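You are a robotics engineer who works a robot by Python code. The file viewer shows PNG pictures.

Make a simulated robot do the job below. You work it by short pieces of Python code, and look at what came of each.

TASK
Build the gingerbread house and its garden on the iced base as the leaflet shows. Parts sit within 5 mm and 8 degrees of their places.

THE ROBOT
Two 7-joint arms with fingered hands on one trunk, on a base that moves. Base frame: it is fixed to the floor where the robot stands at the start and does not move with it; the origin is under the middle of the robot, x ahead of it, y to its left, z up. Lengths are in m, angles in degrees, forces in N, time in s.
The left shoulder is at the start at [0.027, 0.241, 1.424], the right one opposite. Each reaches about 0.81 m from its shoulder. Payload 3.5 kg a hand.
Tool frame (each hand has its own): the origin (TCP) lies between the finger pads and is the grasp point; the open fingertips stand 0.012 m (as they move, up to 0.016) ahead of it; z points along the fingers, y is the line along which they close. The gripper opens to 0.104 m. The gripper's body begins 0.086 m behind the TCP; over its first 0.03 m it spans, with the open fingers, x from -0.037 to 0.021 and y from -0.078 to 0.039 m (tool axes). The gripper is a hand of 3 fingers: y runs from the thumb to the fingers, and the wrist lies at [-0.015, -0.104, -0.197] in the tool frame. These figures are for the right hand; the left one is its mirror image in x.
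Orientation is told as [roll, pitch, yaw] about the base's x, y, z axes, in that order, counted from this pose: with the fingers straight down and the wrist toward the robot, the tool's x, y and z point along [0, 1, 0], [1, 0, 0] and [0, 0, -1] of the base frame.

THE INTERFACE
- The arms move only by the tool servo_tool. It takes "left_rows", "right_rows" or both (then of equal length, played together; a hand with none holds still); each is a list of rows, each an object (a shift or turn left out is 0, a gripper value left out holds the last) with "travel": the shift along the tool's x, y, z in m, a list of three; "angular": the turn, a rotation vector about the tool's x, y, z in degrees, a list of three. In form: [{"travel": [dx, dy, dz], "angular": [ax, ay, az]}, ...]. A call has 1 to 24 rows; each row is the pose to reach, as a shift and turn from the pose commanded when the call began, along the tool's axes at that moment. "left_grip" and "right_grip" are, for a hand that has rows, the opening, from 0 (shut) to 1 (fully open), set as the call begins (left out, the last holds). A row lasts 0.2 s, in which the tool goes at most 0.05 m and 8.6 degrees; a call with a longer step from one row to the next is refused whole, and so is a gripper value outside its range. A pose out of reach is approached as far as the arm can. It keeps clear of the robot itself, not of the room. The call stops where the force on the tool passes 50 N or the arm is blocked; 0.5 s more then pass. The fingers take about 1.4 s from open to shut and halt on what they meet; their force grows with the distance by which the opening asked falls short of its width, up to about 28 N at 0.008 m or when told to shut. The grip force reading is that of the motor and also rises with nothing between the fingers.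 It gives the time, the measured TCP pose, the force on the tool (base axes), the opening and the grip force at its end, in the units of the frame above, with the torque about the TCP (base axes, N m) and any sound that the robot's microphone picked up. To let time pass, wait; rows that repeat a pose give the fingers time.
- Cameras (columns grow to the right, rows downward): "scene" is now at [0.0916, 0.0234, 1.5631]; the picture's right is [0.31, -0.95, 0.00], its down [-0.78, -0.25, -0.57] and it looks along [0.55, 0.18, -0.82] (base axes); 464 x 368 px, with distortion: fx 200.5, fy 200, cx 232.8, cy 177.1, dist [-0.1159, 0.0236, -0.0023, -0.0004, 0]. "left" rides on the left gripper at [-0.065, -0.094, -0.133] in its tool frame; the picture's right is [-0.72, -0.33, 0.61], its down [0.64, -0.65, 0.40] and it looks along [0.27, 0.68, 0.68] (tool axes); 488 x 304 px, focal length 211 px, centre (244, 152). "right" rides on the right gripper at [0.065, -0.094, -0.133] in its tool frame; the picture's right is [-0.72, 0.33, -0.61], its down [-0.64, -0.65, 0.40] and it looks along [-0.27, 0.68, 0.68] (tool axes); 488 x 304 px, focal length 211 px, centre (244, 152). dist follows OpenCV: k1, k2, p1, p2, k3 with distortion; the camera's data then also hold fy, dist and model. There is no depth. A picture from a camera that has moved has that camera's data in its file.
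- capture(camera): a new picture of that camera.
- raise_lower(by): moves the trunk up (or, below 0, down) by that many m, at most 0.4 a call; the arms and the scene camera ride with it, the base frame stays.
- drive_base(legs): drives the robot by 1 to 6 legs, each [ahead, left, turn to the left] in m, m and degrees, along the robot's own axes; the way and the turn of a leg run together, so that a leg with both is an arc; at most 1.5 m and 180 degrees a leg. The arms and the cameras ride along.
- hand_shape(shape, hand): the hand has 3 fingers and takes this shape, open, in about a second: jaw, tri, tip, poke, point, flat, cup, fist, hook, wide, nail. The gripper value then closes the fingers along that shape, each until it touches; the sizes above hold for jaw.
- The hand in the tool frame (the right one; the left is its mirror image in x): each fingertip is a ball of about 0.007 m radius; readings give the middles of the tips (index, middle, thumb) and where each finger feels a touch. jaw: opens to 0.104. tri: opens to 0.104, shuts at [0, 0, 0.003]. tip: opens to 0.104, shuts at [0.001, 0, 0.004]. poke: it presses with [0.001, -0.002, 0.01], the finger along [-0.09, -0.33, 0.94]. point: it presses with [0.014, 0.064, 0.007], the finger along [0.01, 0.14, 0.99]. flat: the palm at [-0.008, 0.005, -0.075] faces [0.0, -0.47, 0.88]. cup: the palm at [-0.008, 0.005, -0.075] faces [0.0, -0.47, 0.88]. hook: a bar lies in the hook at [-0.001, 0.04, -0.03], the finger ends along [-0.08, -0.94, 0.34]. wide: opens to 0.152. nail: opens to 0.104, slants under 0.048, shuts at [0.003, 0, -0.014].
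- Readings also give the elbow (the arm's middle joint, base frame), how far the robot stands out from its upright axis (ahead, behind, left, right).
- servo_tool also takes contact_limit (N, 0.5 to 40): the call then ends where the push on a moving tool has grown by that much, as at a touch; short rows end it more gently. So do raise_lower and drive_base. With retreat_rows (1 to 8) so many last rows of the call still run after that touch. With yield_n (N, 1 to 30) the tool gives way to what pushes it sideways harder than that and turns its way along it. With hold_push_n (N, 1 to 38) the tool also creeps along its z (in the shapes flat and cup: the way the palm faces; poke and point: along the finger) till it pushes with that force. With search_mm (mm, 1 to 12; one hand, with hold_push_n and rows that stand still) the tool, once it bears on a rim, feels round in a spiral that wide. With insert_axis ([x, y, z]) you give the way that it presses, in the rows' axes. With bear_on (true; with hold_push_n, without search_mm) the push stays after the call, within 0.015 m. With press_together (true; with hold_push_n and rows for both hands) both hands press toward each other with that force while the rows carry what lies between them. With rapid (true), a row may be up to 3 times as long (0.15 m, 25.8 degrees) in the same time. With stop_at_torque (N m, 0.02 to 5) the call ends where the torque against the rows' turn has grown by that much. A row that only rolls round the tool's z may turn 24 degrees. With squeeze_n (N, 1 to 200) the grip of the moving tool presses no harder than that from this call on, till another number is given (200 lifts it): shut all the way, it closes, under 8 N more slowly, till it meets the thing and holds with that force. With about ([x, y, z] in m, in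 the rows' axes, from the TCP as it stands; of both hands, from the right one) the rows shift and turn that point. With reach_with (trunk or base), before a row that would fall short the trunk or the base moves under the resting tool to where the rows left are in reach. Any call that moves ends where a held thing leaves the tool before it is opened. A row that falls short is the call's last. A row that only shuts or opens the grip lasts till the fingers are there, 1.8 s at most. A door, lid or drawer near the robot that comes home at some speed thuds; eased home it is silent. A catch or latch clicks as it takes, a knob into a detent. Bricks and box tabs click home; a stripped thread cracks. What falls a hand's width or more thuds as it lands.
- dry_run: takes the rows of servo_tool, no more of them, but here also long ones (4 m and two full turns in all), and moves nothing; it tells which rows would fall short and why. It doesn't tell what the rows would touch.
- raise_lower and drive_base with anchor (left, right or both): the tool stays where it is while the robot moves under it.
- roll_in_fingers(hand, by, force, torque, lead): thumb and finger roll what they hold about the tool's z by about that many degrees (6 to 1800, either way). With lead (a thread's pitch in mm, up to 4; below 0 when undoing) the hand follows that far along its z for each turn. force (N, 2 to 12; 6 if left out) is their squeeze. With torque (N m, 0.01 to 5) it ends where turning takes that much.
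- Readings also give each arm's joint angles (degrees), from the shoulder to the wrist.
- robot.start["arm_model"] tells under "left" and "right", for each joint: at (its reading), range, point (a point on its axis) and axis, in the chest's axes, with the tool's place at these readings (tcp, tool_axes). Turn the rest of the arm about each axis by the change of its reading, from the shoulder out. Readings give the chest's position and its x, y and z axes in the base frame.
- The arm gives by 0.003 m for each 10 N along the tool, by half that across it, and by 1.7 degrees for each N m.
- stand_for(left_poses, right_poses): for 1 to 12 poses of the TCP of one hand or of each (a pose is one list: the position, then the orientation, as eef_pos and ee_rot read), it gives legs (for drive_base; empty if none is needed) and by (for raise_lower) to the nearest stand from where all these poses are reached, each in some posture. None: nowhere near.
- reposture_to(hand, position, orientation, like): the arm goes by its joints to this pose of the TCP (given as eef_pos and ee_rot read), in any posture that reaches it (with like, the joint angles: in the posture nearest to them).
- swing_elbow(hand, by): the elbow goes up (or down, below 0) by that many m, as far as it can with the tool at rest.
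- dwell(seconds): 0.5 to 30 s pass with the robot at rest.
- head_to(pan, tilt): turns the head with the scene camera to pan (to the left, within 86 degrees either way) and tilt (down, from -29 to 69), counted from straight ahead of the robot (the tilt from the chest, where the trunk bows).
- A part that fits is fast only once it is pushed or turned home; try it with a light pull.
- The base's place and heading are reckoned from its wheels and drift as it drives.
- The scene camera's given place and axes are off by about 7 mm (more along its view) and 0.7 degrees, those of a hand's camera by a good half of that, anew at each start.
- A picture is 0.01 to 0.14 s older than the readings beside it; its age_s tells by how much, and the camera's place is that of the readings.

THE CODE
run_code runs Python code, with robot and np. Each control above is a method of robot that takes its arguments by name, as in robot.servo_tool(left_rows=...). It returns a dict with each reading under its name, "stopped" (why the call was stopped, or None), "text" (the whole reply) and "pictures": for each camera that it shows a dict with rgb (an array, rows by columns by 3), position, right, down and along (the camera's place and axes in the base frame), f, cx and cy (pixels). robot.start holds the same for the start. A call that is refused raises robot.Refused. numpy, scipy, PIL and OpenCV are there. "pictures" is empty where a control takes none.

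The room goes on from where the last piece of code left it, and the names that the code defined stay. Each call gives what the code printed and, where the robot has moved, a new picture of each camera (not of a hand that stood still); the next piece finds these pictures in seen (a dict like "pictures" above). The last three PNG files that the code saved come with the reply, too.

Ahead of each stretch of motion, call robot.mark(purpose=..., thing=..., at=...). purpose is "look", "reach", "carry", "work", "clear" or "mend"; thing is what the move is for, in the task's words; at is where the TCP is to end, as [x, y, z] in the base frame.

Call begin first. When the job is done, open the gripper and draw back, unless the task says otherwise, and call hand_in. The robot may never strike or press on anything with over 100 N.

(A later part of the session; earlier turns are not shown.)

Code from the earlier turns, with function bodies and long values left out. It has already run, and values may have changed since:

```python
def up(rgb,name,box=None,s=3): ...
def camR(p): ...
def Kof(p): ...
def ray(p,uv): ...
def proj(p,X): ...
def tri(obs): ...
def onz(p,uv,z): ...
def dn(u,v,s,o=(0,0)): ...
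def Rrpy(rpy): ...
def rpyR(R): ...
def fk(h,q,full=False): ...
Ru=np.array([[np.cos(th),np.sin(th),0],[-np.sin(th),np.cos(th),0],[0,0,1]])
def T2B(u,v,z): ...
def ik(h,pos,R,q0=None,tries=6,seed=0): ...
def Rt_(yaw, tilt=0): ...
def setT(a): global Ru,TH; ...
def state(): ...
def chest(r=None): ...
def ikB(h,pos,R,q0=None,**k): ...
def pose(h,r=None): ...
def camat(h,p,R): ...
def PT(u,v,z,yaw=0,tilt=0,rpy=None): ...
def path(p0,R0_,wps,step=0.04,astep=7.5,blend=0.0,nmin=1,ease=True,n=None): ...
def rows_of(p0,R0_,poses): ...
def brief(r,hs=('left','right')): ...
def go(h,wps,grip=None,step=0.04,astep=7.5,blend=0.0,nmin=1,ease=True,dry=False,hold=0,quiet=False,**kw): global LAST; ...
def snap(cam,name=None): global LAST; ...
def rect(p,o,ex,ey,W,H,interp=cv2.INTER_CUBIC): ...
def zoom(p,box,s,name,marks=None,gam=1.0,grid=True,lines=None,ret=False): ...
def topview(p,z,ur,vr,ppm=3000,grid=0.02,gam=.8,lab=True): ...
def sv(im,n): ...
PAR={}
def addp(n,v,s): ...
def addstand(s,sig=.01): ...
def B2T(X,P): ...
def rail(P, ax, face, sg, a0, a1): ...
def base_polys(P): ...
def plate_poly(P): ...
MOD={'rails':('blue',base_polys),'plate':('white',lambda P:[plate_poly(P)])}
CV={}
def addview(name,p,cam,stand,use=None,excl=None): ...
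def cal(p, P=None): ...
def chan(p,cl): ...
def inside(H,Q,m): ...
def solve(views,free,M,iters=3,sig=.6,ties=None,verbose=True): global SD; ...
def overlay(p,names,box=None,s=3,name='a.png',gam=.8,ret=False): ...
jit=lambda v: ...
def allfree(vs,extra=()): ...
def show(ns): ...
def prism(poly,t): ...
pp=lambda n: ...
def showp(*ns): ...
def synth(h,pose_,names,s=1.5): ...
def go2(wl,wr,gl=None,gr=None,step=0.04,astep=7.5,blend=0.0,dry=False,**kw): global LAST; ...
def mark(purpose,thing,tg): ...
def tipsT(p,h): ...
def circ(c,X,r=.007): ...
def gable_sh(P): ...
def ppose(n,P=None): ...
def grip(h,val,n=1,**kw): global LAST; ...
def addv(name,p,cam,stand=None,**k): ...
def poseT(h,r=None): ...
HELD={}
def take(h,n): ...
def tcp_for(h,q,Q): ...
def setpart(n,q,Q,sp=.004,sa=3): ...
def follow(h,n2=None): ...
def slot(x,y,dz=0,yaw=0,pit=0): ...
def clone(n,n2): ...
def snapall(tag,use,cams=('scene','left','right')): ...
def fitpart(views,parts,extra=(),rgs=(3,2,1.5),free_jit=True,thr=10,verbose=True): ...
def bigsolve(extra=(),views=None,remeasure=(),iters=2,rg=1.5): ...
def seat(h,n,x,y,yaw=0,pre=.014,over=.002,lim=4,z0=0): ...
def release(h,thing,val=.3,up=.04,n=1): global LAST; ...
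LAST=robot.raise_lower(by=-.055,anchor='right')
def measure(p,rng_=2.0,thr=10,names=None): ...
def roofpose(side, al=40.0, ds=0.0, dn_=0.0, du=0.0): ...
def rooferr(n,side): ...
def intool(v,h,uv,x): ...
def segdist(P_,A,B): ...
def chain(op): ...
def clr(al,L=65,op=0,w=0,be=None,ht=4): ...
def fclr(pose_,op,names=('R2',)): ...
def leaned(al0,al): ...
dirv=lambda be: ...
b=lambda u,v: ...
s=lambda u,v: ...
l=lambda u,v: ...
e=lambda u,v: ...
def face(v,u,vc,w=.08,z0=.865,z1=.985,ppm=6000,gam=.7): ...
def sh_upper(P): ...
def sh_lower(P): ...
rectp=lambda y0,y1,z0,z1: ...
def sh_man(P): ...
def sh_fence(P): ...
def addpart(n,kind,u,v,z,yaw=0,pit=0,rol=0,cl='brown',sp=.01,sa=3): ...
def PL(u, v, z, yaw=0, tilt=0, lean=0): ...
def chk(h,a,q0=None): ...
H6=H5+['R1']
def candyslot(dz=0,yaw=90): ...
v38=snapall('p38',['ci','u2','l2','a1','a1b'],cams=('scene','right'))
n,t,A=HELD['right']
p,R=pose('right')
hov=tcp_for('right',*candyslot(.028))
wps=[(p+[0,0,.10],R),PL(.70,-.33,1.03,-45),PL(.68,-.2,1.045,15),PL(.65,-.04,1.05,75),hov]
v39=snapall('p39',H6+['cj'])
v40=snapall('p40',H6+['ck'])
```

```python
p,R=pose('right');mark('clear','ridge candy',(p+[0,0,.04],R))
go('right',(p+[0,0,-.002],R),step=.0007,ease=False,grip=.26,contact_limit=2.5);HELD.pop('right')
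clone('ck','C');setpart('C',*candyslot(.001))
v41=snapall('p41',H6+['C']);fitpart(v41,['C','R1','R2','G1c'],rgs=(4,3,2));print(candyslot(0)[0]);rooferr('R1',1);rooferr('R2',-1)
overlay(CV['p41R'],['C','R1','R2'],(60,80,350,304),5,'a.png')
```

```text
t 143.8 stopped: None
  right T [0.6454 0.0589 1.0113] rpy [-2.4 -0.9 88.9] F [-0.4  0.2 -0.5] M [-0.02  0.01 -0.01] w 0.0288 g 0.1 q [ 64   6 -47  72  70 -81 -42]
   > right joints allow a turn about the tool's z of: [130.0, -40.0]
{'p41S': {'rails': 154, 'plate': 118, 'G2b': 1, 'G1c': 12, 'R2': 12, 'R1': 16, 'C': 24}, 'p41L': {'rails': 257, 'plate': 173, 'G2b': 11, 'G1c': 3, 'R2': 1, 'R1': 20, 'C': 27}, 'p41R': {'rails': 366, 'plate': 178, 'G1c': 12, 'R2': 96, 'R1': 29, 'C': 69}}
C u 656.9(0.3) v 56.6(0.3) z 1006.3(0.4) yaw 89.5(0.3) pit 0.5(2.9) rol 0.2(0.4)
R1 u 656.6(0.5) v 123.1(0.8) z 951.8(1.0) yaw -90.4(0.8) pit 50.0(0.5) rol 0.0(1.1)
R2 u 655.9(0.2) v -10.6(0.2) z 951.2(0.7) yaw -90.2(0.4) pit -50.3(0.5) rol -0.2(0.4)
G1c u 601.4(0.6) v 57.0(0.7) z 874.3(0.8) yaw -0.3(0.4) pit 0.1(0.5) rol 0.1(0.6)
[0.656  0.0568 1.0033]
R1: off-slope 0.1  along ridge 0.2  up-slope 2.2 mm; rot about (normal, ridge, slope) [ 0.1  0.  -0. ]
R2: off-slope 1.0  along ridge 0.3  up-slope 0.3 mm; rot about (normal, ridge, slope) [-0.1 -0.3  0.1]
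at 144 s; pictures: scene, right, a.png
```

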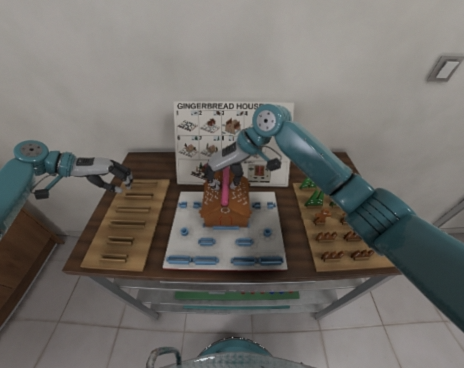

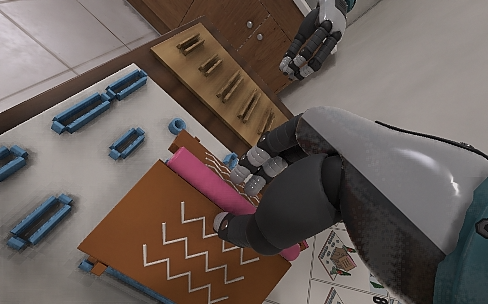

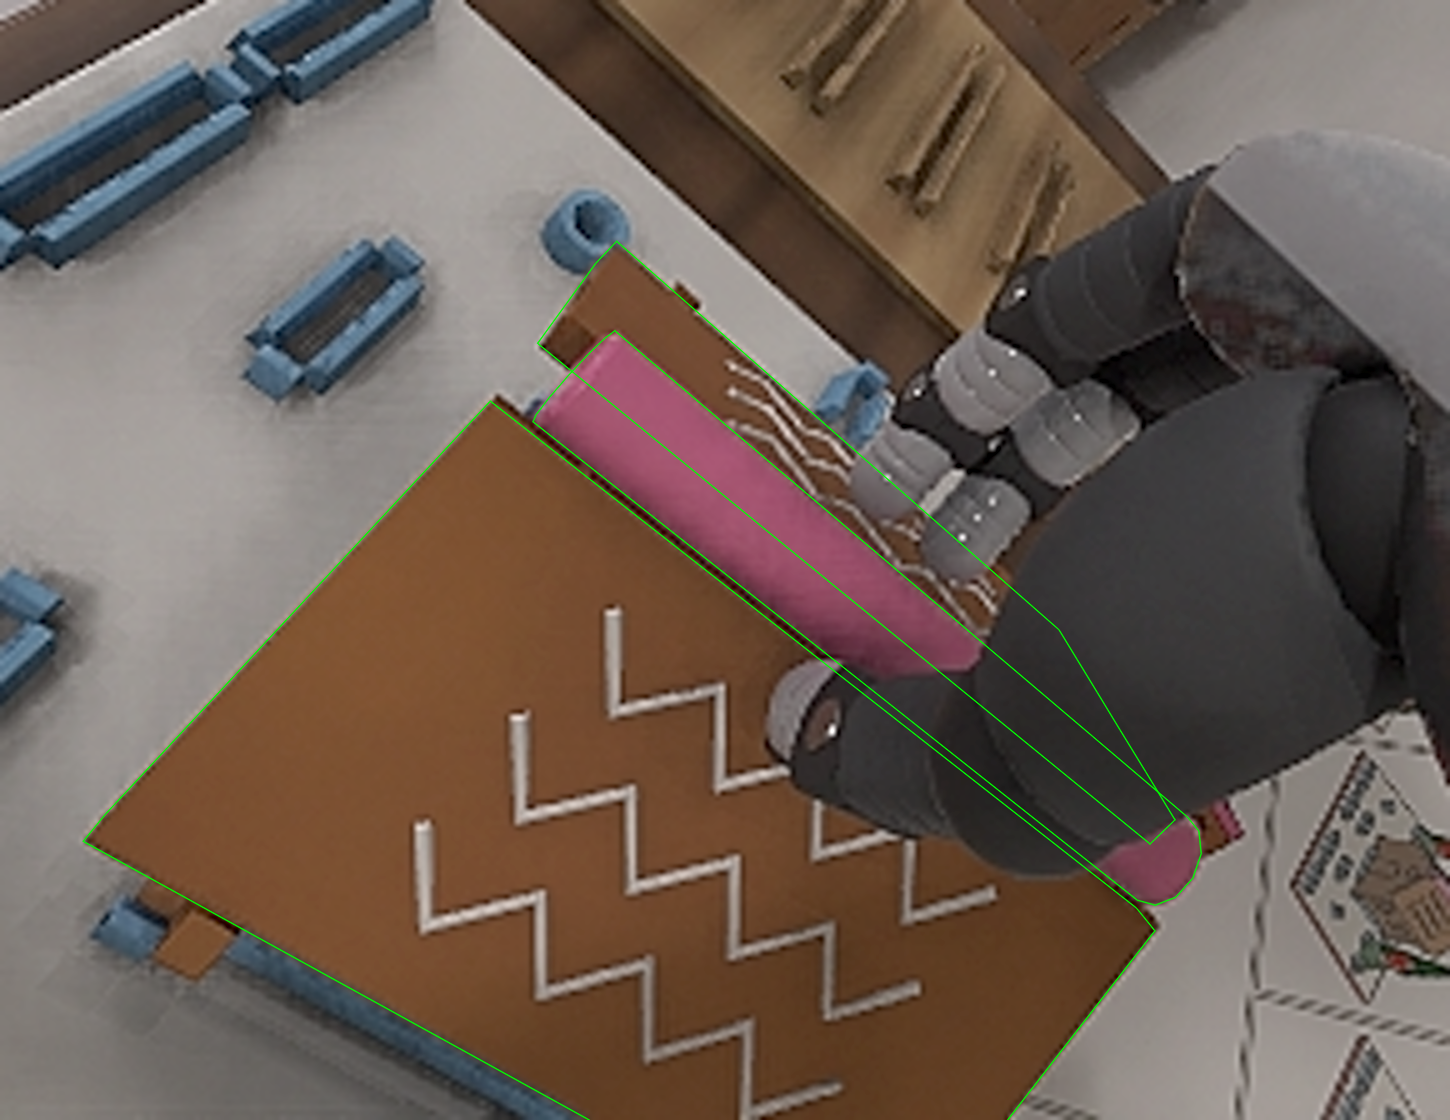

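```python
H7=H6+['C']
chk('right',(.682,.185,.903,0,0,10),[50,-15,-42,51,-4,-62,56]);chk('right',(.682,.185,1.065,0,0,10),[50,-15,-42,51,-4,-62,56])
p,R=pose('right');g=PL(.6826,-.2400,.9015,0,0,10)
mark('reach','lower tree half',g)
go('right',[(p+[0,0,.035],R),PL(.665,-.09,1.045,50,0,4),PL(.682,-.235,1.0,3,0,10),(g[0]+[0,0,.07],g[1])],step=.035,astep=8,blend=.4);assert not LAST['stopped']
tray=['u1','u2','l1','l2','m1','m2','f1','f2','f3','f4','a1','a2','a1b','a2b']
v42=snapall('p42',H7+tray,cams=('scene','right'));fitpart(v42,['l1','u1'],extra=[]);show(jit('p42R'))
overlay(CV['p42R'],['l1','u1','m1','u2'],(60,60,330,304),5,'a.png')
```

```text
right (0.682, 0.185, 0.903, 0, 0, 10) err 0.0002 [ 54 -22 -52  46   1 -64  61] wrist [0.578 0.136 1.094]
right (0.682, 0.185, 1.065, 0, 0, 10) err 0.0001 [ 67 -22 -46  61   9 -87  56] wrist [0.578 0.136 1.256]
t 147.1 stopped: None
  right T [ 0.6857 -0.2408  0.971 ] rpy [ 9.8 -0.1  0.2] F [0.  0.1 0.7] M [ 0.01 -0.   -0.02] w 0.0288 g 0.0 q [ 38  39 -26  98  41 -74  30]
   > right joints allow a turn about the tool's z of: [70.0, -100.0]
{'p42S': {'rails': 162, 'plate': 118, 'G2b': 1, 'G1c': 12, 'R2': 18, 'R1': 18, 'u1': 15, 'u2': 6, 'l1': 13, 'l2': 12, 'a1': 7, 'a1b': 2, 'a2': 8, 'a2b': 4, 'C': 24}, 'p42R': {'rails': 99, 'plate': 218, 'G2b': 23, 'W1': 2, 'R2': 25, 'u1': 37, 'l1': 42, 'l2': 48, 'm1': 13}}
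l1 u 682.3(0.3) v -241.2(0.4) z 0.0(0.2) yaw -0.0(0.7) pit 0.4(0.5) rol 0.0(0.1)
u1 u 764.4(0.6) v -242.3(0.5) z 0.0(0.2) yaw 0.2(1.1) pit -0.2(0.9) rol -0.0(0.1)
p42R_jt0 -0.88(0.29), p42R_jt1 0.22(0.28), p42R_jt2 0.06(0.23), p42R_jr0 0.02(0.06), p42R_jr1 0.02(0.06), p42R_jr2 0.03(0.04)
at 147 s; pictures: scene, right, a.png
```

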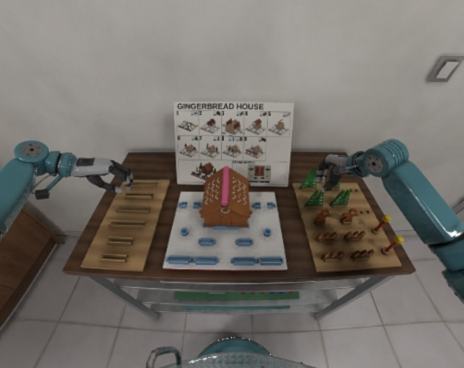

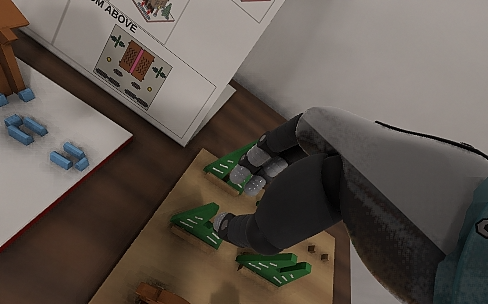

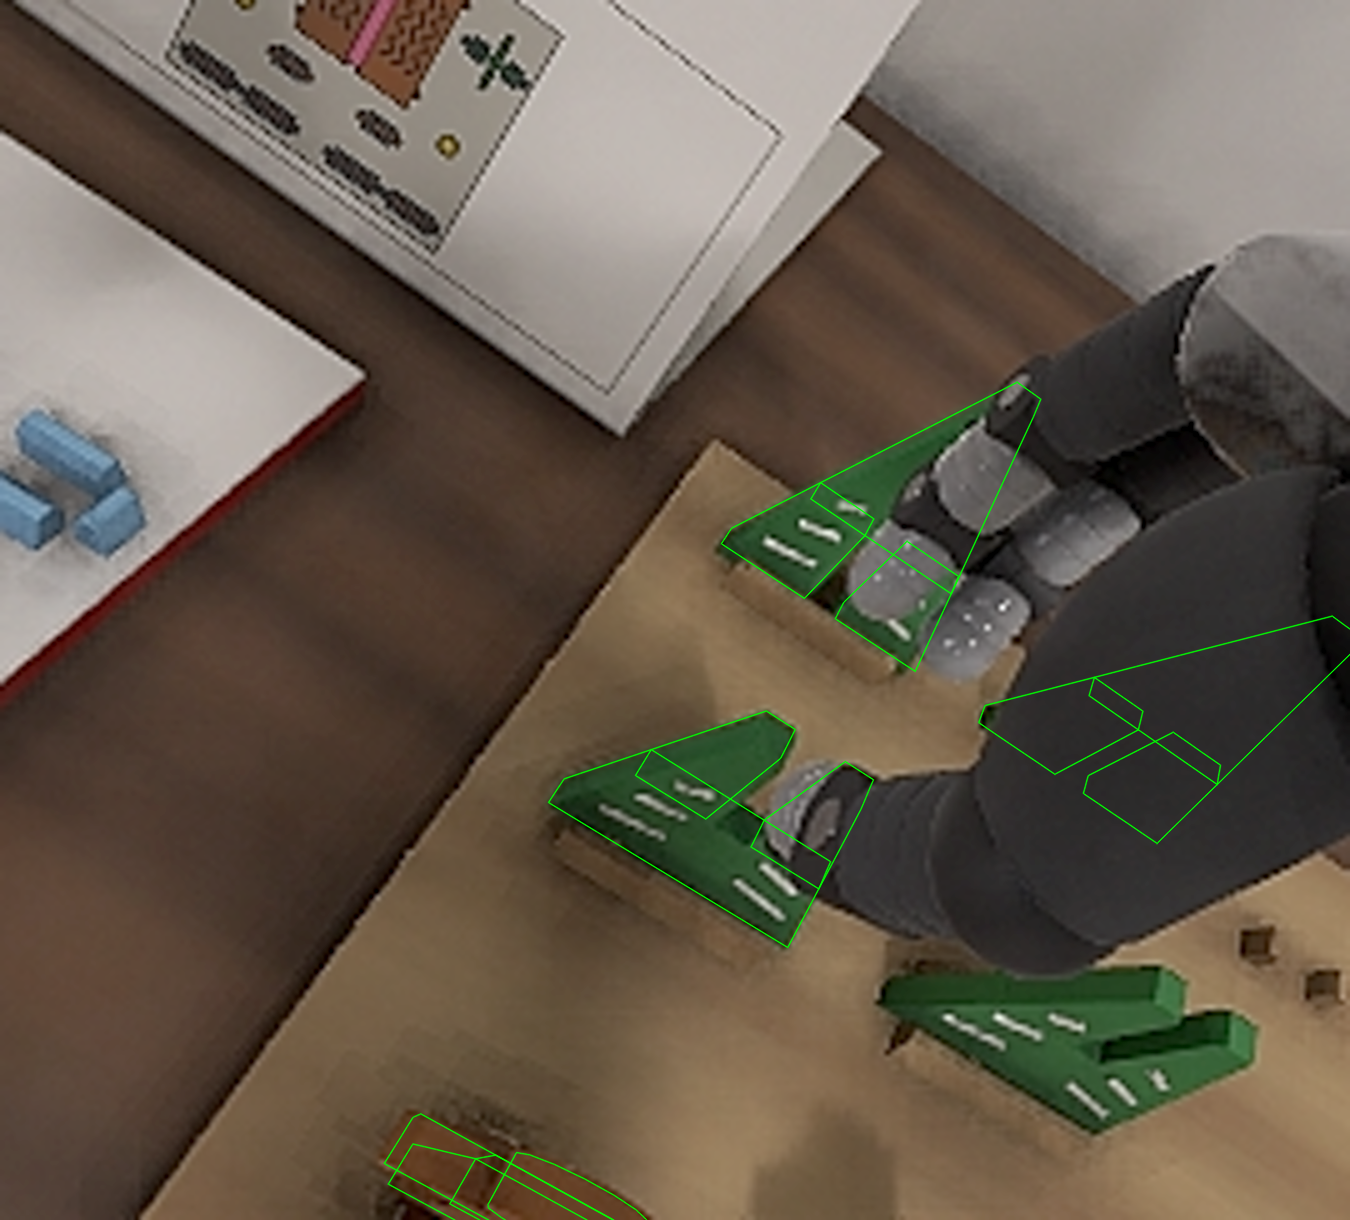

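```python
import inspect
print(poseT('right'))
print(tray, H7)
```

```text
(array([ 0.6857, -0.2408,  0.971 ]), array([[-0.0037,  1.    ,  0.0011],
       [ 0.9854,  0.0035,  0.1702],
       [ 0.1702,  0.0017, -0.9854]]))
['u1', 'u2', 'l1', 'l2', 'm1', 'm2', 'f1', 'f2', 'f3', 'f4', 'a1', 'a2', 'a1b', 'a2b'] ['rails', 'plate', 'G1c', 'G2b', 'W2', 'W1', 'R2', 'R1', 'C']
at 147 s; pictures: none, as the robot has not moved
```

```python
vs=snapall('p43',H7+tray)
fitpart(['p43S','p43R'],['l1'])
overlay(CV['p43R'],tray,None,2,'a.png')
overlay(CV['p43S'],H7+tray,None,2,'b.png')
print(PAR['xt'],PAR['yt'])
```

```text
{'p43S': {'rails': 167, 'plate': 118, 'G2b': 1, 'G1c': 12, 'R2': 18, 'R1': 18, 'u1': 15, 'u2': 8, 'l1': 13, 'l2': 12, 'm2': 2, 'a1': 8, 'a1b': 2, 'a2': 7, 'a2b': 4, 'C': 24}, 'p43R': {'rails': 99, 'plate': 218, 'G2b': 22, 'W1': 2, 'R2': 25, 'u1': 36, 'l1': 43, 'l2': 48, 'm1': 11}}
l1 u 682.2(0.3) v -241.1(0.4) z 0.0(0.2) yaw 0.1(0.7) pit 0.4(0.5) rol 0.0(0.1)
0.07563404045031706 0.1252830449413426
at 147 s; pictures: a.png, b.png
```

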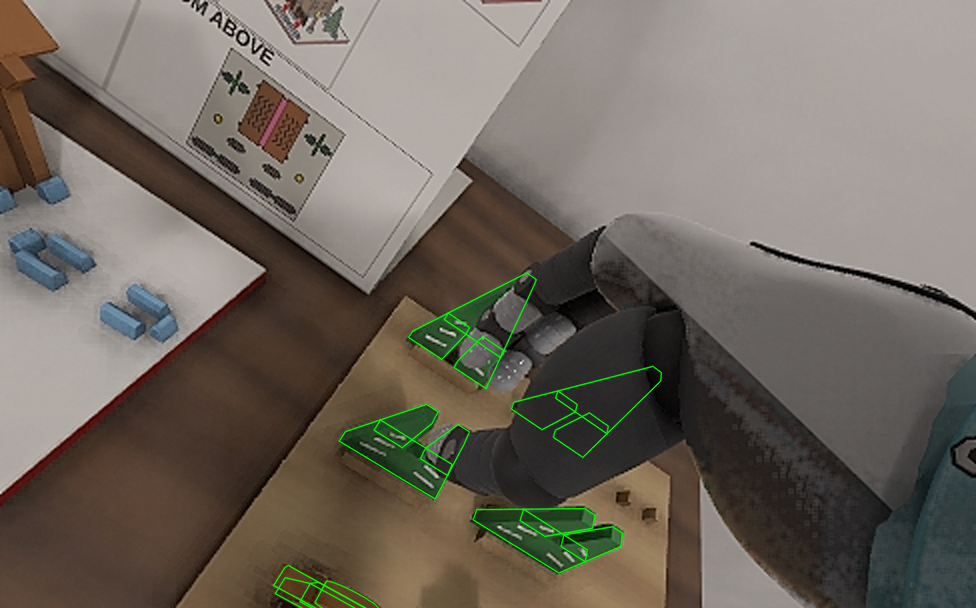

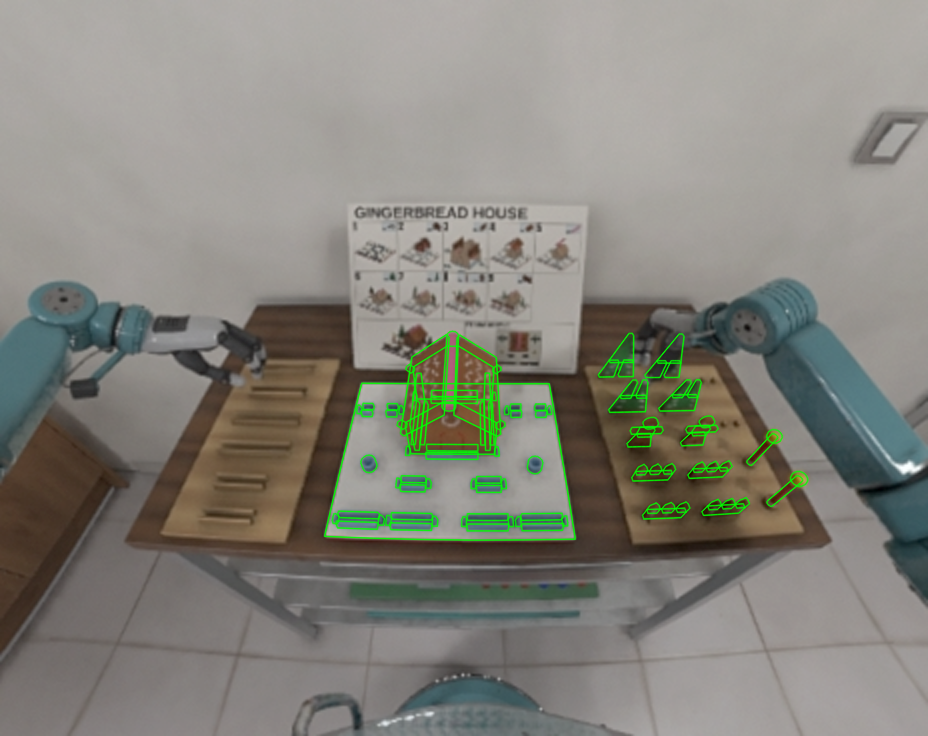

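```python
g=PL(.6823,-.2395,.9015,0,0,10)
mark('reach','lower tree half',g)
go('right',[PL(.6823,-.2395,.945,0,0,10),g],step=.018,blend=.5)
print(poseT('right')[0])
```

```text
t 148.5 stopped: None
  right T [ 0.6811 -0.2391  0.9025] rpy [ 9.9 -0.1  0.3] F [-0.1  1.   0.5] M [-0.02 -0.03 -0.01] w 0.0288 g 0.1 q [ 32  37 -28  92  37 -64  28]
   > right joints allow a turn about the tool's z of: [130.0, -90.0]
[ 0.6811 -0.2391  0.9025]
at 149 s; pictures: scene, right
```

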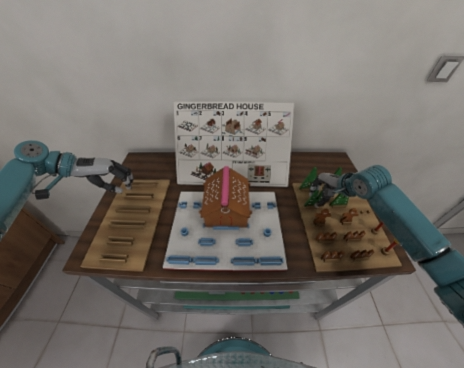

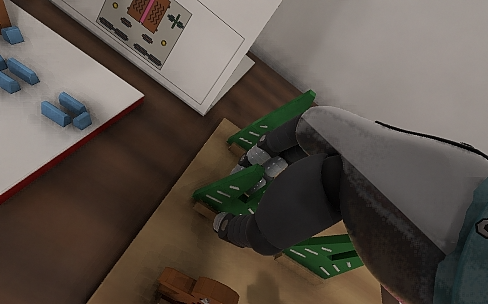

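```python
grip('right',0,squeeze_n=8)
vs=snapall('p44',H7+tray,cams=('scene','right'))
fitpart(['p44R'],['l1'])
overlay(CV['p44R'],['l1','u1','m1'],(150,100,350,290),4,'a.png')
take('right','l1')
```

```text
t 150.2 stopped: None
  right T [ 0.6813 -0.2392  0.9026] rpy [ 9.8 -0.1  0.3] F [ 0.1 -0.9  0. ] M [-0.01 -0.01  0.01] w 0.006 g 7.4 q [ 32  37 -28  92  37 -64  28]
   > left_mean force: [-0.05, -0.07, -0.05]
   > right_mean force: [-0.1, -0.02, 0.16]
   > right_touch: [[0.0055, 0.0012, 0.0048], [-0.0104, 0.0011, 0.0049], [0.0002, -0.0062, 0.0023]]
   > right joints allow a turn about the tool's z of: [130.0, -90.0]
  tips [[0.006, 0.0058, 0.0036], [-0.0105, 0.0062, 0.0044], [-0.0002, -0.0123, 0.0023]]
{'p44R': {'rails': 104, 'G2b': 10, 'u1': 43, 'l1': 19, 'l2': 58, 'm1': 11}}
l1 u 680.6(0.6) v -241.3(0.5) z 0.0(0.2) yaw -0.9(1.2) pit -0.5(1.4) rol 0.0(0.1)
in hand [-0.0075 -0.0008  0.031 ]
at 150 s; pictures: scene, right, a.png
```

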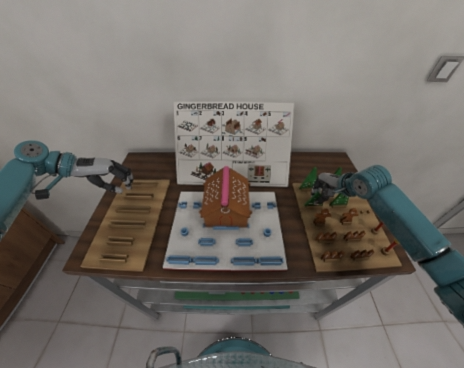

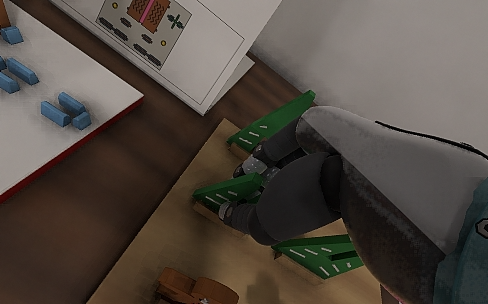

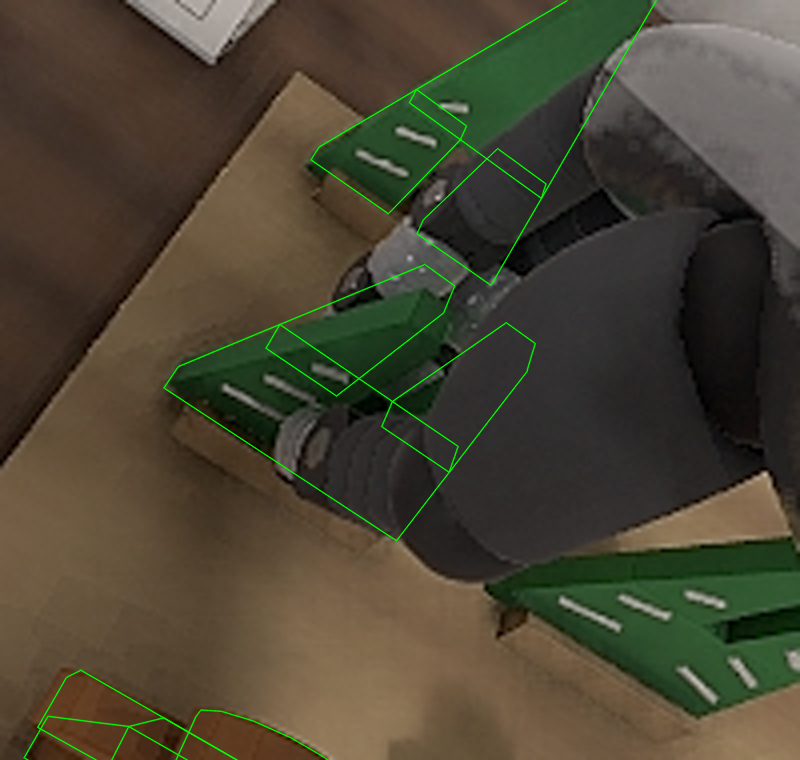

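```python
p,R=pose('right')
tg=PL(.681,.183,.93,0,0,10)
mark('carry','lower tree half',tg)
go('right',(p+[0,0,.03],R),step=.01,ease=True)
follow('right')
vs=snapall('p45',H7+tray,cams=('scene','right'))
overlay(CV['p45R'],['l1','u1','m1'],(150,100,350,290),4,'a.png')
```

```text
t 151.4 stopped: None
  right T [ 0.6828 -0.2385  0.9318] rpy [ 9.9 -0.1  0.3] F [-0.7 -0.8 -0.2] M [0.01 0.02 0.02] w 0.0056 g 7.6 q [ 34  38 -27  96  38 -68  29]
   > right_touch: [[0.0076, 0.0013, 0.0033], [-0.011, 0.0001, 0.0036], [0.0003, -0.0066, 0.0023]]
   > right joints allow a turn about the tool's z of: [80.0, -100.0]
at 151 s; pictures: scene, right, a.png
```

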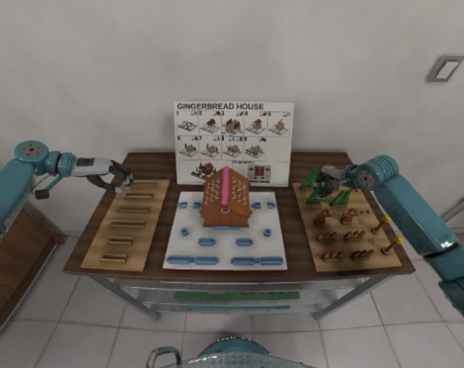

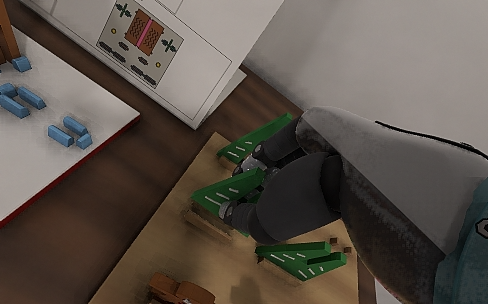

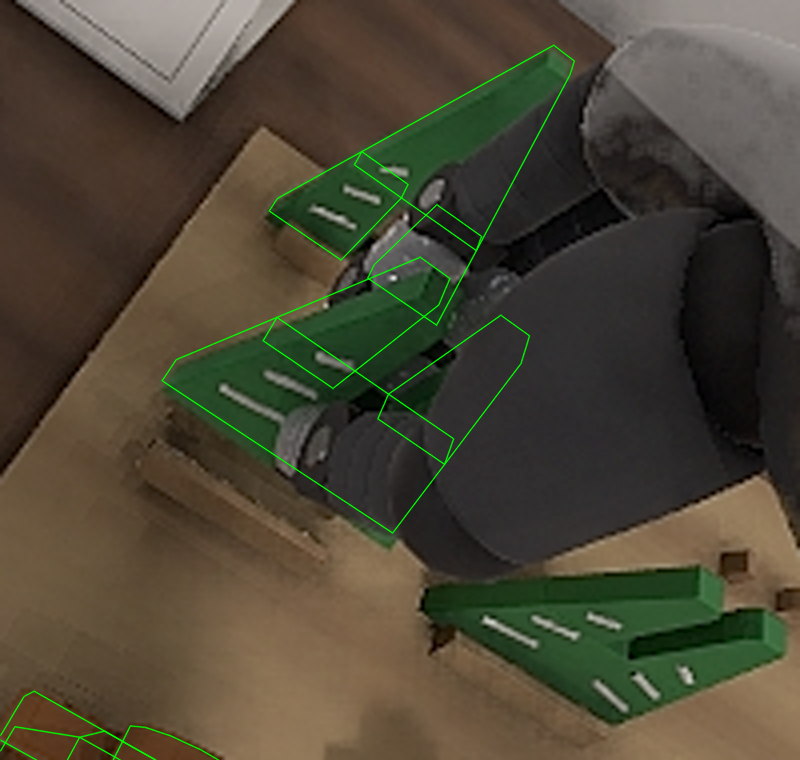

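```python
fitpart(['p45R'],['l1'],rgs=(4,3,2,1.5))
take('right','l1')
for n in ['R1','R2','C']:
    V=np.vstack(MOD[n][1](PAR)); print(n,V.min(0).round(4),V.max(0).round(4))
for V in MOD['R1'][1](PAR): print(np.round(V*1e3).astype(int).tolist())
hov=tcp_for('right',*slot(PAR['xt'],PAR['yt']+.003,.028,0))
print(Ru@hov[0], slot(PAR['xt'],PAR['yt']))
wps=[PL(.683,-.235,1.0,0,0,10),PL(.681,-.12,1.075,0,0,10),PL(.681,.17,1.075,0,0,10),(hov[0]+[0,0,.10],hov[1]),hov]
go('right',wps,dry=True,step=.04,blend=1.0)
```

```text
{'p45R': {'rails': 100, 'G2b': 23, 'u1': 36, 'l1': 34, 'l2': 65, 'm1': 11}}
l1 u 678.8(1.2) v -240.9(0.5) z 899.9(2.3) yaw -3.5(0.9) pit -1.0(2.0) rol 0.0(1.2)
in hand [-0.0078 -0.0041  0.0311]
R1 [0.581  0.062  0.9491] [0.7316 0.1259 1.0034]
R2 [ 0.5808 -0.0133  0.9484] [0.7314 0.0507 1.0027]
C [0.5875 0.0472 0.9973] [0.7264 0.066  1.0153]
[[582, 126, 954], [732, 125, 954], [731, 66, 1003], [581, 68, 1003], [581, 121, 949], [732, 120, 949], [731, 62, 998], [581, 63, 998]]
[0.6858 0.1879 0.9327] (array([0.6813, 0.1824, 0.8728]), array([[ 1.    ,  0.0059,  0.    ],
       [-0.0059,  1.    , -0.    ],
       [-0.    ,  0.    ,  1.    ]]))
18 every row is in reach
right fingertips at the last pose, as now bent (base frame): [[0.608, 0.383, 0.932], [0.614, 0.367, 0.928], [0.593, 0.372, 0.932]]
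at 151 s; pictures: scene
```

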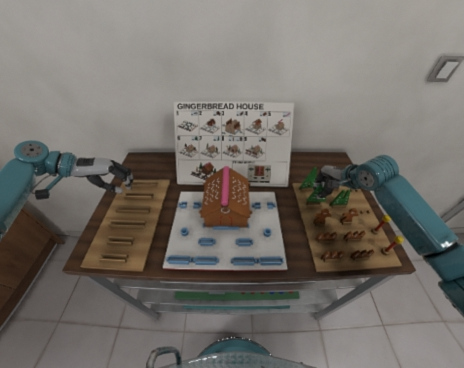

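```python
mark('carry','lower tree half',tcp_for('right',*slot(PAR['xt'],PAR['yt'],0,0)))
go('right',wps,step=.04,blend=1.0)
follow('right')
vs=snapall('p46',H7+tray)
fitpart(vs,['l1'],rgs=(4,3,2,1.5))
overlay(CV['p46R'],['l1','rails','R1'],(100,60,400,300),3,'a.png')
overlay(CV['p46L'],['l1','rails','R1'],None,2,'b.png')
print(LAST['right_elbow'] if 'right_elbow' in LAST else [k for k in LAST])
```

```text
t 155.4 stopped: None
  right T [0.686  0.1875 0.9333] rpy [10.3  0.9  3.3] F [0.3 0.1 0.1] M [0.01 0.03 0.01] w 0.0034 g 7.9 q [ 73 -15 -86  48  37 -60  74]
   > right_touch: [[0.007, 0.0027, 0.0042], [-0.0098, 0.0004, 0.0039], [-0.0007, -0.0063, 0.0028]]
   > right joints allow a turn about the tool's z of: [10.0, -40.0]
{'p46S': {'rails': 153, 'plate': 93, 'G1c': 12, 'R2': 5, 'R1': 9, 'u1': 6, 'u2': 7, 'l1': 9, 'l2': 1, 'f3': 3, 'C': 4}, 'p46L': {'rails': 246, 'plate': 168, 'G1c': 4, 'R2': 2, 'R1': 16, 'u2': 1, 'l1': 34, 'm2': 1, 'f2': 1, 'f4': 6, 'a1': 12, 'a2': 12, 'C': 17}, 'p46R': {'rails': 119, 'plate': 180, 'l1': 35}}
l1 u 681.0(0.4) v 185.7(0.4) z 902.8(0.7) yaw -2.3(0.7) pit 3.0(0.8) rol -0.6(0.8)
[0.4523, 0.0245, 1.1693]
at 155 s; pictures: scene, right, a.png, b.png
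```

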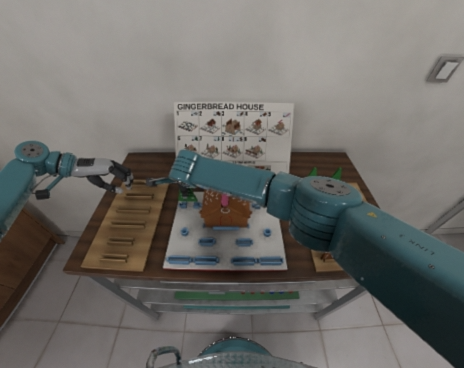

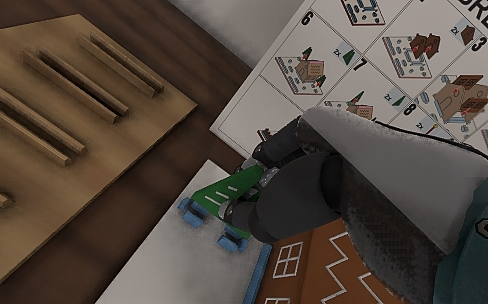

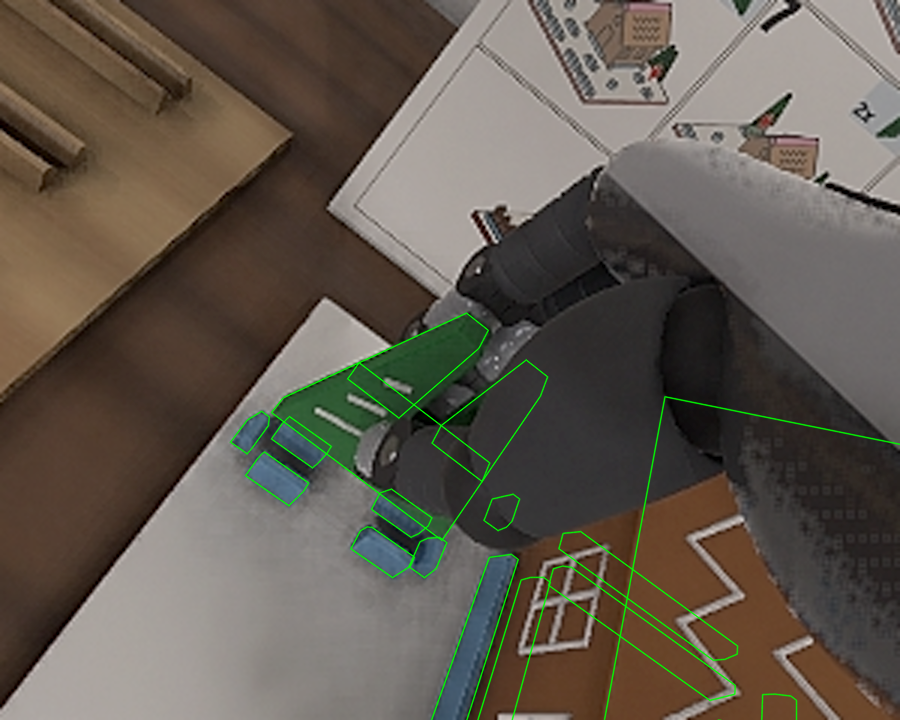

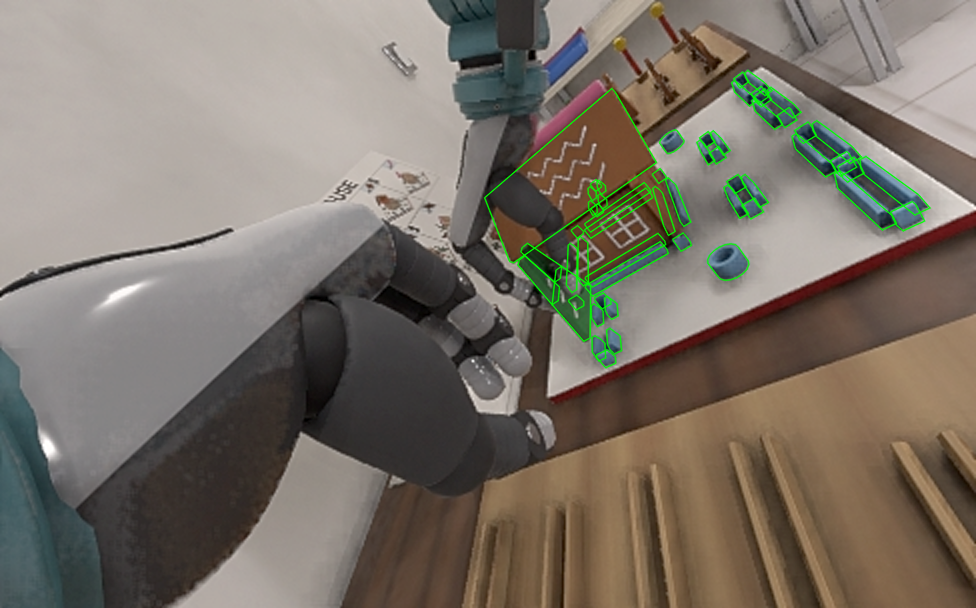

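```python
take('right','l1')
go('right',tcp_for('right',*slot(PAR['xt'],PAR['yt'],.016,0)),step=.008,ease=False,nmin=2)
follow('right')
vs=snapall('p47',H7+tray,cams=('left','right'))
fitpart(vs,['l1'],rgs=(3,2,1.5))
overlay(CV['p47R'],['l1','rails'],(150,130,310,290),5,'a.png')
overlay(CV['p47L'],['l1','rails'],(240,100,340,200),7,'b.png')
```

```text
in hand [-0.0069 -0.0046  0.0298]
t 156.2 stopped: None
  right T [0.6851 0.1845 0.9194] rpy [10.6 -2.1  5.1] F [-0.2  0.5 -0.6] M [-0.04 -0.02  0.03] w 0.0034 g 8.1 q [ 73 -13 -90  52  35 -57  78]
   > right_touch: [[0.0063, 0.0021, 0.0044], [-0.0096, 0.0006, 0.0044], [0.0, -0.0064, 0.0032]]
   > right joints allow a turn about the tool's z of: [20.0, -40.0]
{'p47L': {'rails': 240, 'plate': 170, 'G2b': 1, 'G1c': 4, 'R2': 1, 'R1': 14, 'l1': 32, 'm2': 1, 'f2': 1, 'f4': 5, 'a1': 12, 'a2': 12, 'C': 9}, 'p47R': {'rails': 106, 'plate': 245, 'l1': 39}}
l1 u 681.8(0.5) v 182.2(0.4) z 888.5(0.7) yaw -0.7(0.7) pit 0.5(0.7) rol 0.1(0.8)
at 156 s; pictures: scene, right, a.png, b.png
```

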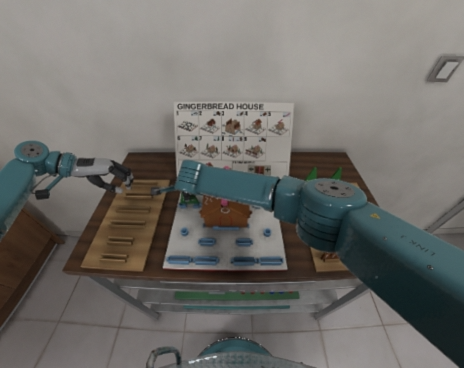

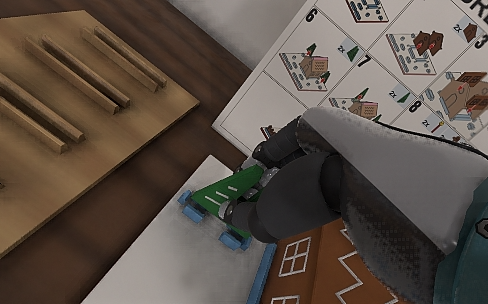

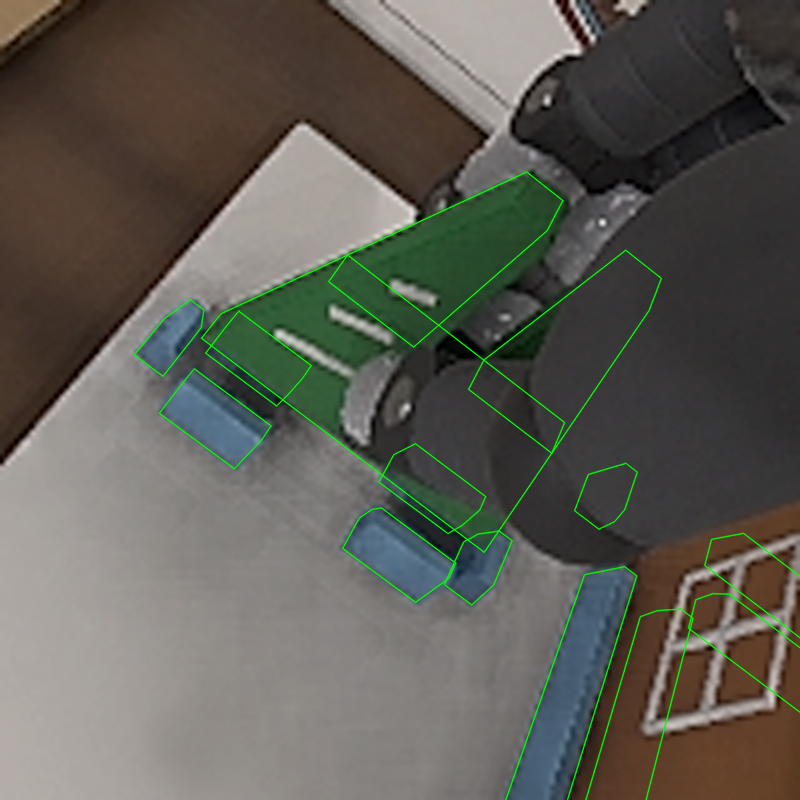

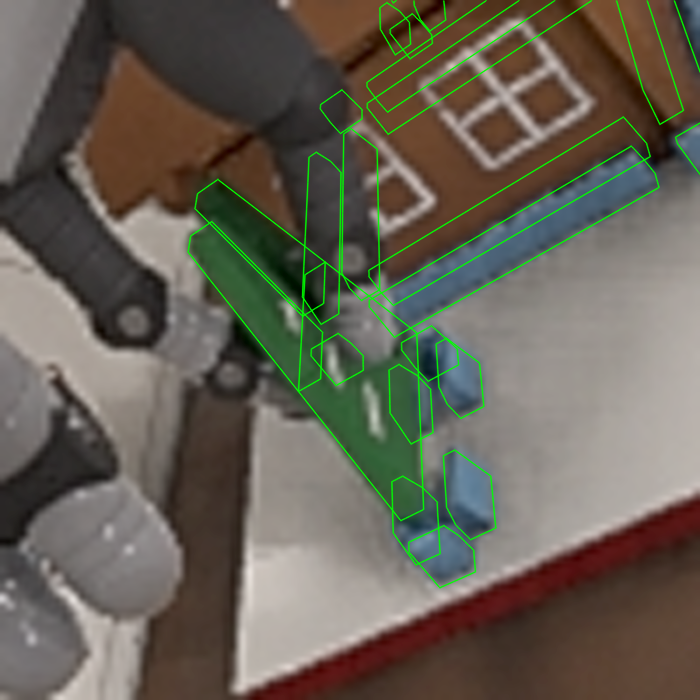

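```python
take('right','l1')
def down(h,n,x,y,yaw=0,over=.002,lim=4,z0=0,step=.004):
    go(h,tcp_for(h,*slot(x,y,z0-over,yaw)),step=step,ease=False,contact_limit=lim)
    follow(h,n);q,Q=ppose(n);print('part - slot (mm)',(q-slot(x,y,z0)[0])*1e3)
down('right','l1',PAR['xt'],PAR['yt'])
vs=snapall('p48',H7+tray,cams=('left','right'))
fitpart(vs,['l1'],rgs=(3,2,1.5))
overlay(CV['p48R'],['l1','rails'],(150,130,310,290),5,'a.png')
overlay(CV['p48L'],['l1','rails'],(240,100,340,200),7,'b.png')
```

```text
in hand [-0.0076 -0.0047  0.0299]
t 158.0 stopped: stopped in row 5 (right hand): the force on the tool changed by as much as was asked; the commanded pose now lies on the row's line, as far along as the tool got
  right T [0.6837 0.1845 0.9056] rpy [10.5 -2.5  5.7] F [-0.5  0.9  0.5] M [ 0.02  0.03 -0.01] w 0.0038 g 8.1 q [ 71 -14 -90  50  33 -55  78]
   > right_touch: [[0.0069, 0.0022, 0.0046], [-0.0101, 0.0, 0.0043], [0.0007, -0.0062, 0.0026]]
   > right joints allow a turn about the tool's z of: [20.0, -40.0]
   > stopped in row 5 (right hand): the force on the tool changed by as much as was asked; the commanded pose now lies on the row's line, as far along as the tool got
part - slot (mm) [-0.7536 -0.225   1.8576]
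{'p48L': {'rails': 235, 'plate': 167, 'G2b': 3, 'G1c': 4, 'R2': 2, 'R1': 10, 'l1': 22, 'm2': 1, 'f2': 1, 'f4': 5, 'a1': 12, 'a2': 12, 'C': 13}, 'p48R': {'rails': 103, 'plate': 303, 'W2': 1, 'l1': 19}}
l1 u 680.9(0.7) v 183.2(0.6) z 874.7(0.9) yaw -0.9(1.4) pit 0.3(0.8) rol 0.1(1.0)
at 158 s; pictures: scene, right, a.png, b.png
```

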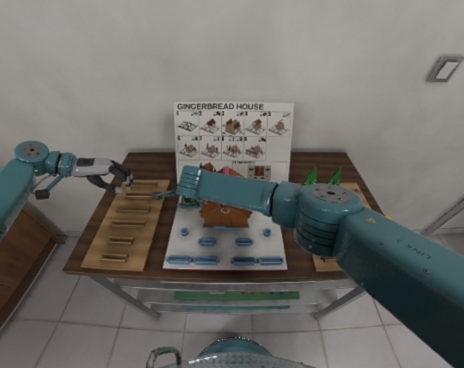

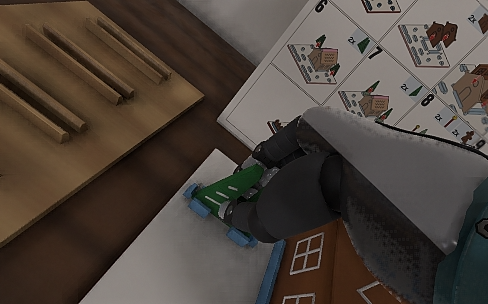

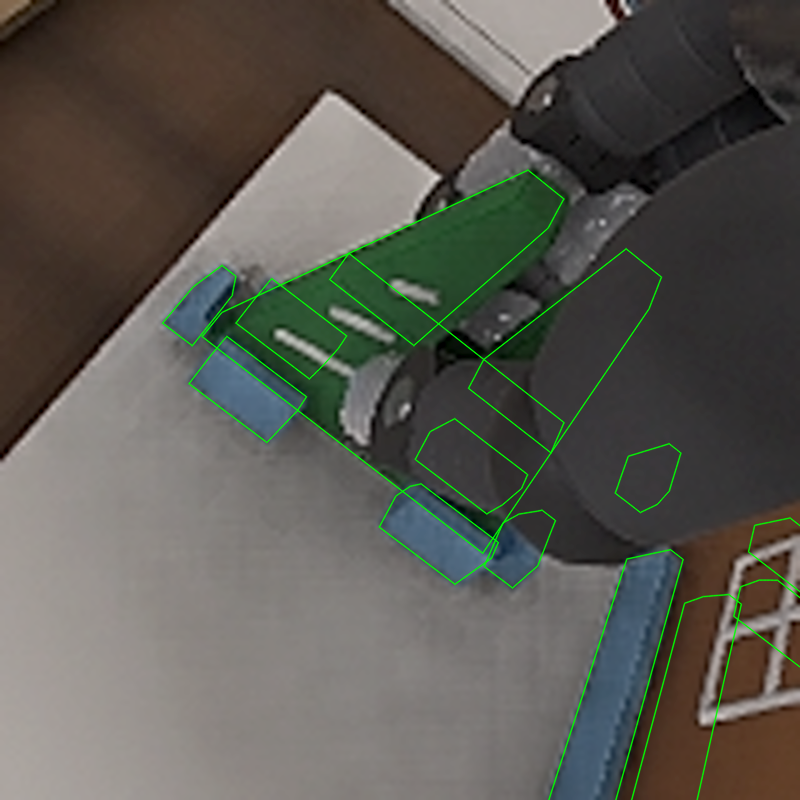

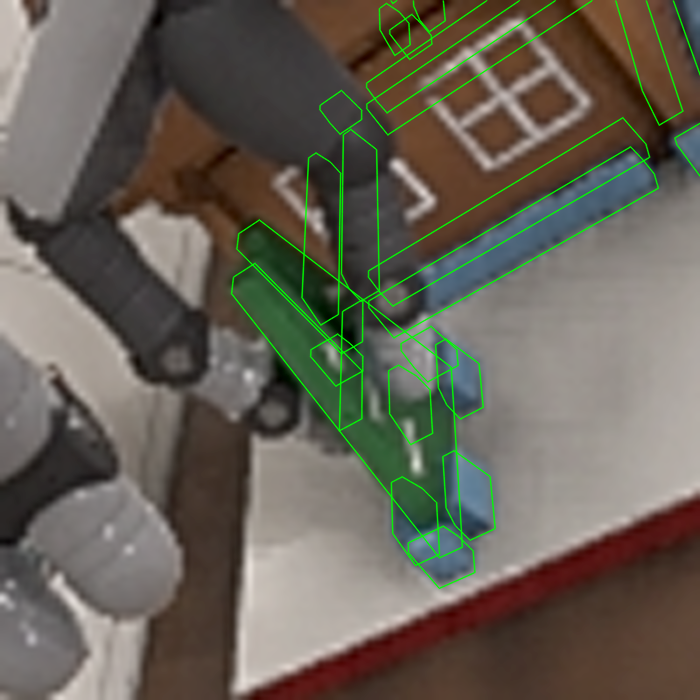

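```python
p,R=release('right','lower tree half',.3,up=.08)
g=PL(.6855,-.3297,.9015,0,0,10)
go('right',(p,R),step=.02,quiet=True)
mark('reach','lower tree half',g)
go('right',[PL(.683,.175,1.06,0,0,10),PL(.683,-.05,1.06,0,0,10),PL(.684,-.30,1.02,0,0,10),PL(.6855,-.3297,1.0,0,0,10),PL(.6855,-.3297,.965,0,0,10)],step=.045,blend=.8)
tray.remove('l1');H8=H7+['l1']
setpart('l1',*slot(PAR['xt'],PAR['yt']))
vs=snapall('p49',H8+tray)
fitpart(vs,['l1','l2'],rgs=(3,2,1.5))
overlay(CV['p49R'],tray,None,2,'a.png')
overlay(CV['p49L'],['l1','rails'],(240,100,340,200),7,'b.png')
```

```text
t 164.1 stopped: None
  right T [ 0.6872 -0.3296  0.9661] rpy [ 9.9 -0.2  0.2] F [ 0.1 -0.3 -0.1] M [-0.02  0.01 -0.01] w 0.0317 g 0.2 q [ 72  64 -80  90  69 -42  34]
   > right joints allow a turn about the tool's z of: [130.0, -80.0]
{'p49S': {'rails': 175, 'plate': 115, 'G2b': 1, 'G1c': 12, 'R2': 18, 'R1': 18, 'u1': 14, 'u2': 16, 'l1': 12, 'l2': 12, 'a1': 8, 'a1b': 2, 'a2': 6, 'a2b': 4, 'C': 24}, 'p49L': {'rails': 238, 'plate': 170, 'G2b': 4, 'G1c': 3, 'R2': 1, 'R1': 20, 'u2': 4, 'l1': 25, 'm2': 1, 'a1': 11, 'a2': 12, 'C': 34}, 'p49R': {'u1': 69, 'u2': 29, 'l2': 43, 'm1': 41, 'm2': 13}}
l1 u 680.9(0.9) v 181.8(1.6) z 875.4(1.1) yaw -0.6(1.2) pit 0.4(1.0) rol 0.4(1.7)
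l2 u 682.1(0.3) v -332.2(0.4) z 0.0(0.2) yaw 0.1(0.7) pit 0.3(0.5) rol 0.0(0.1)
at 164 s; pictures: scene, right, a.png, b.png
```

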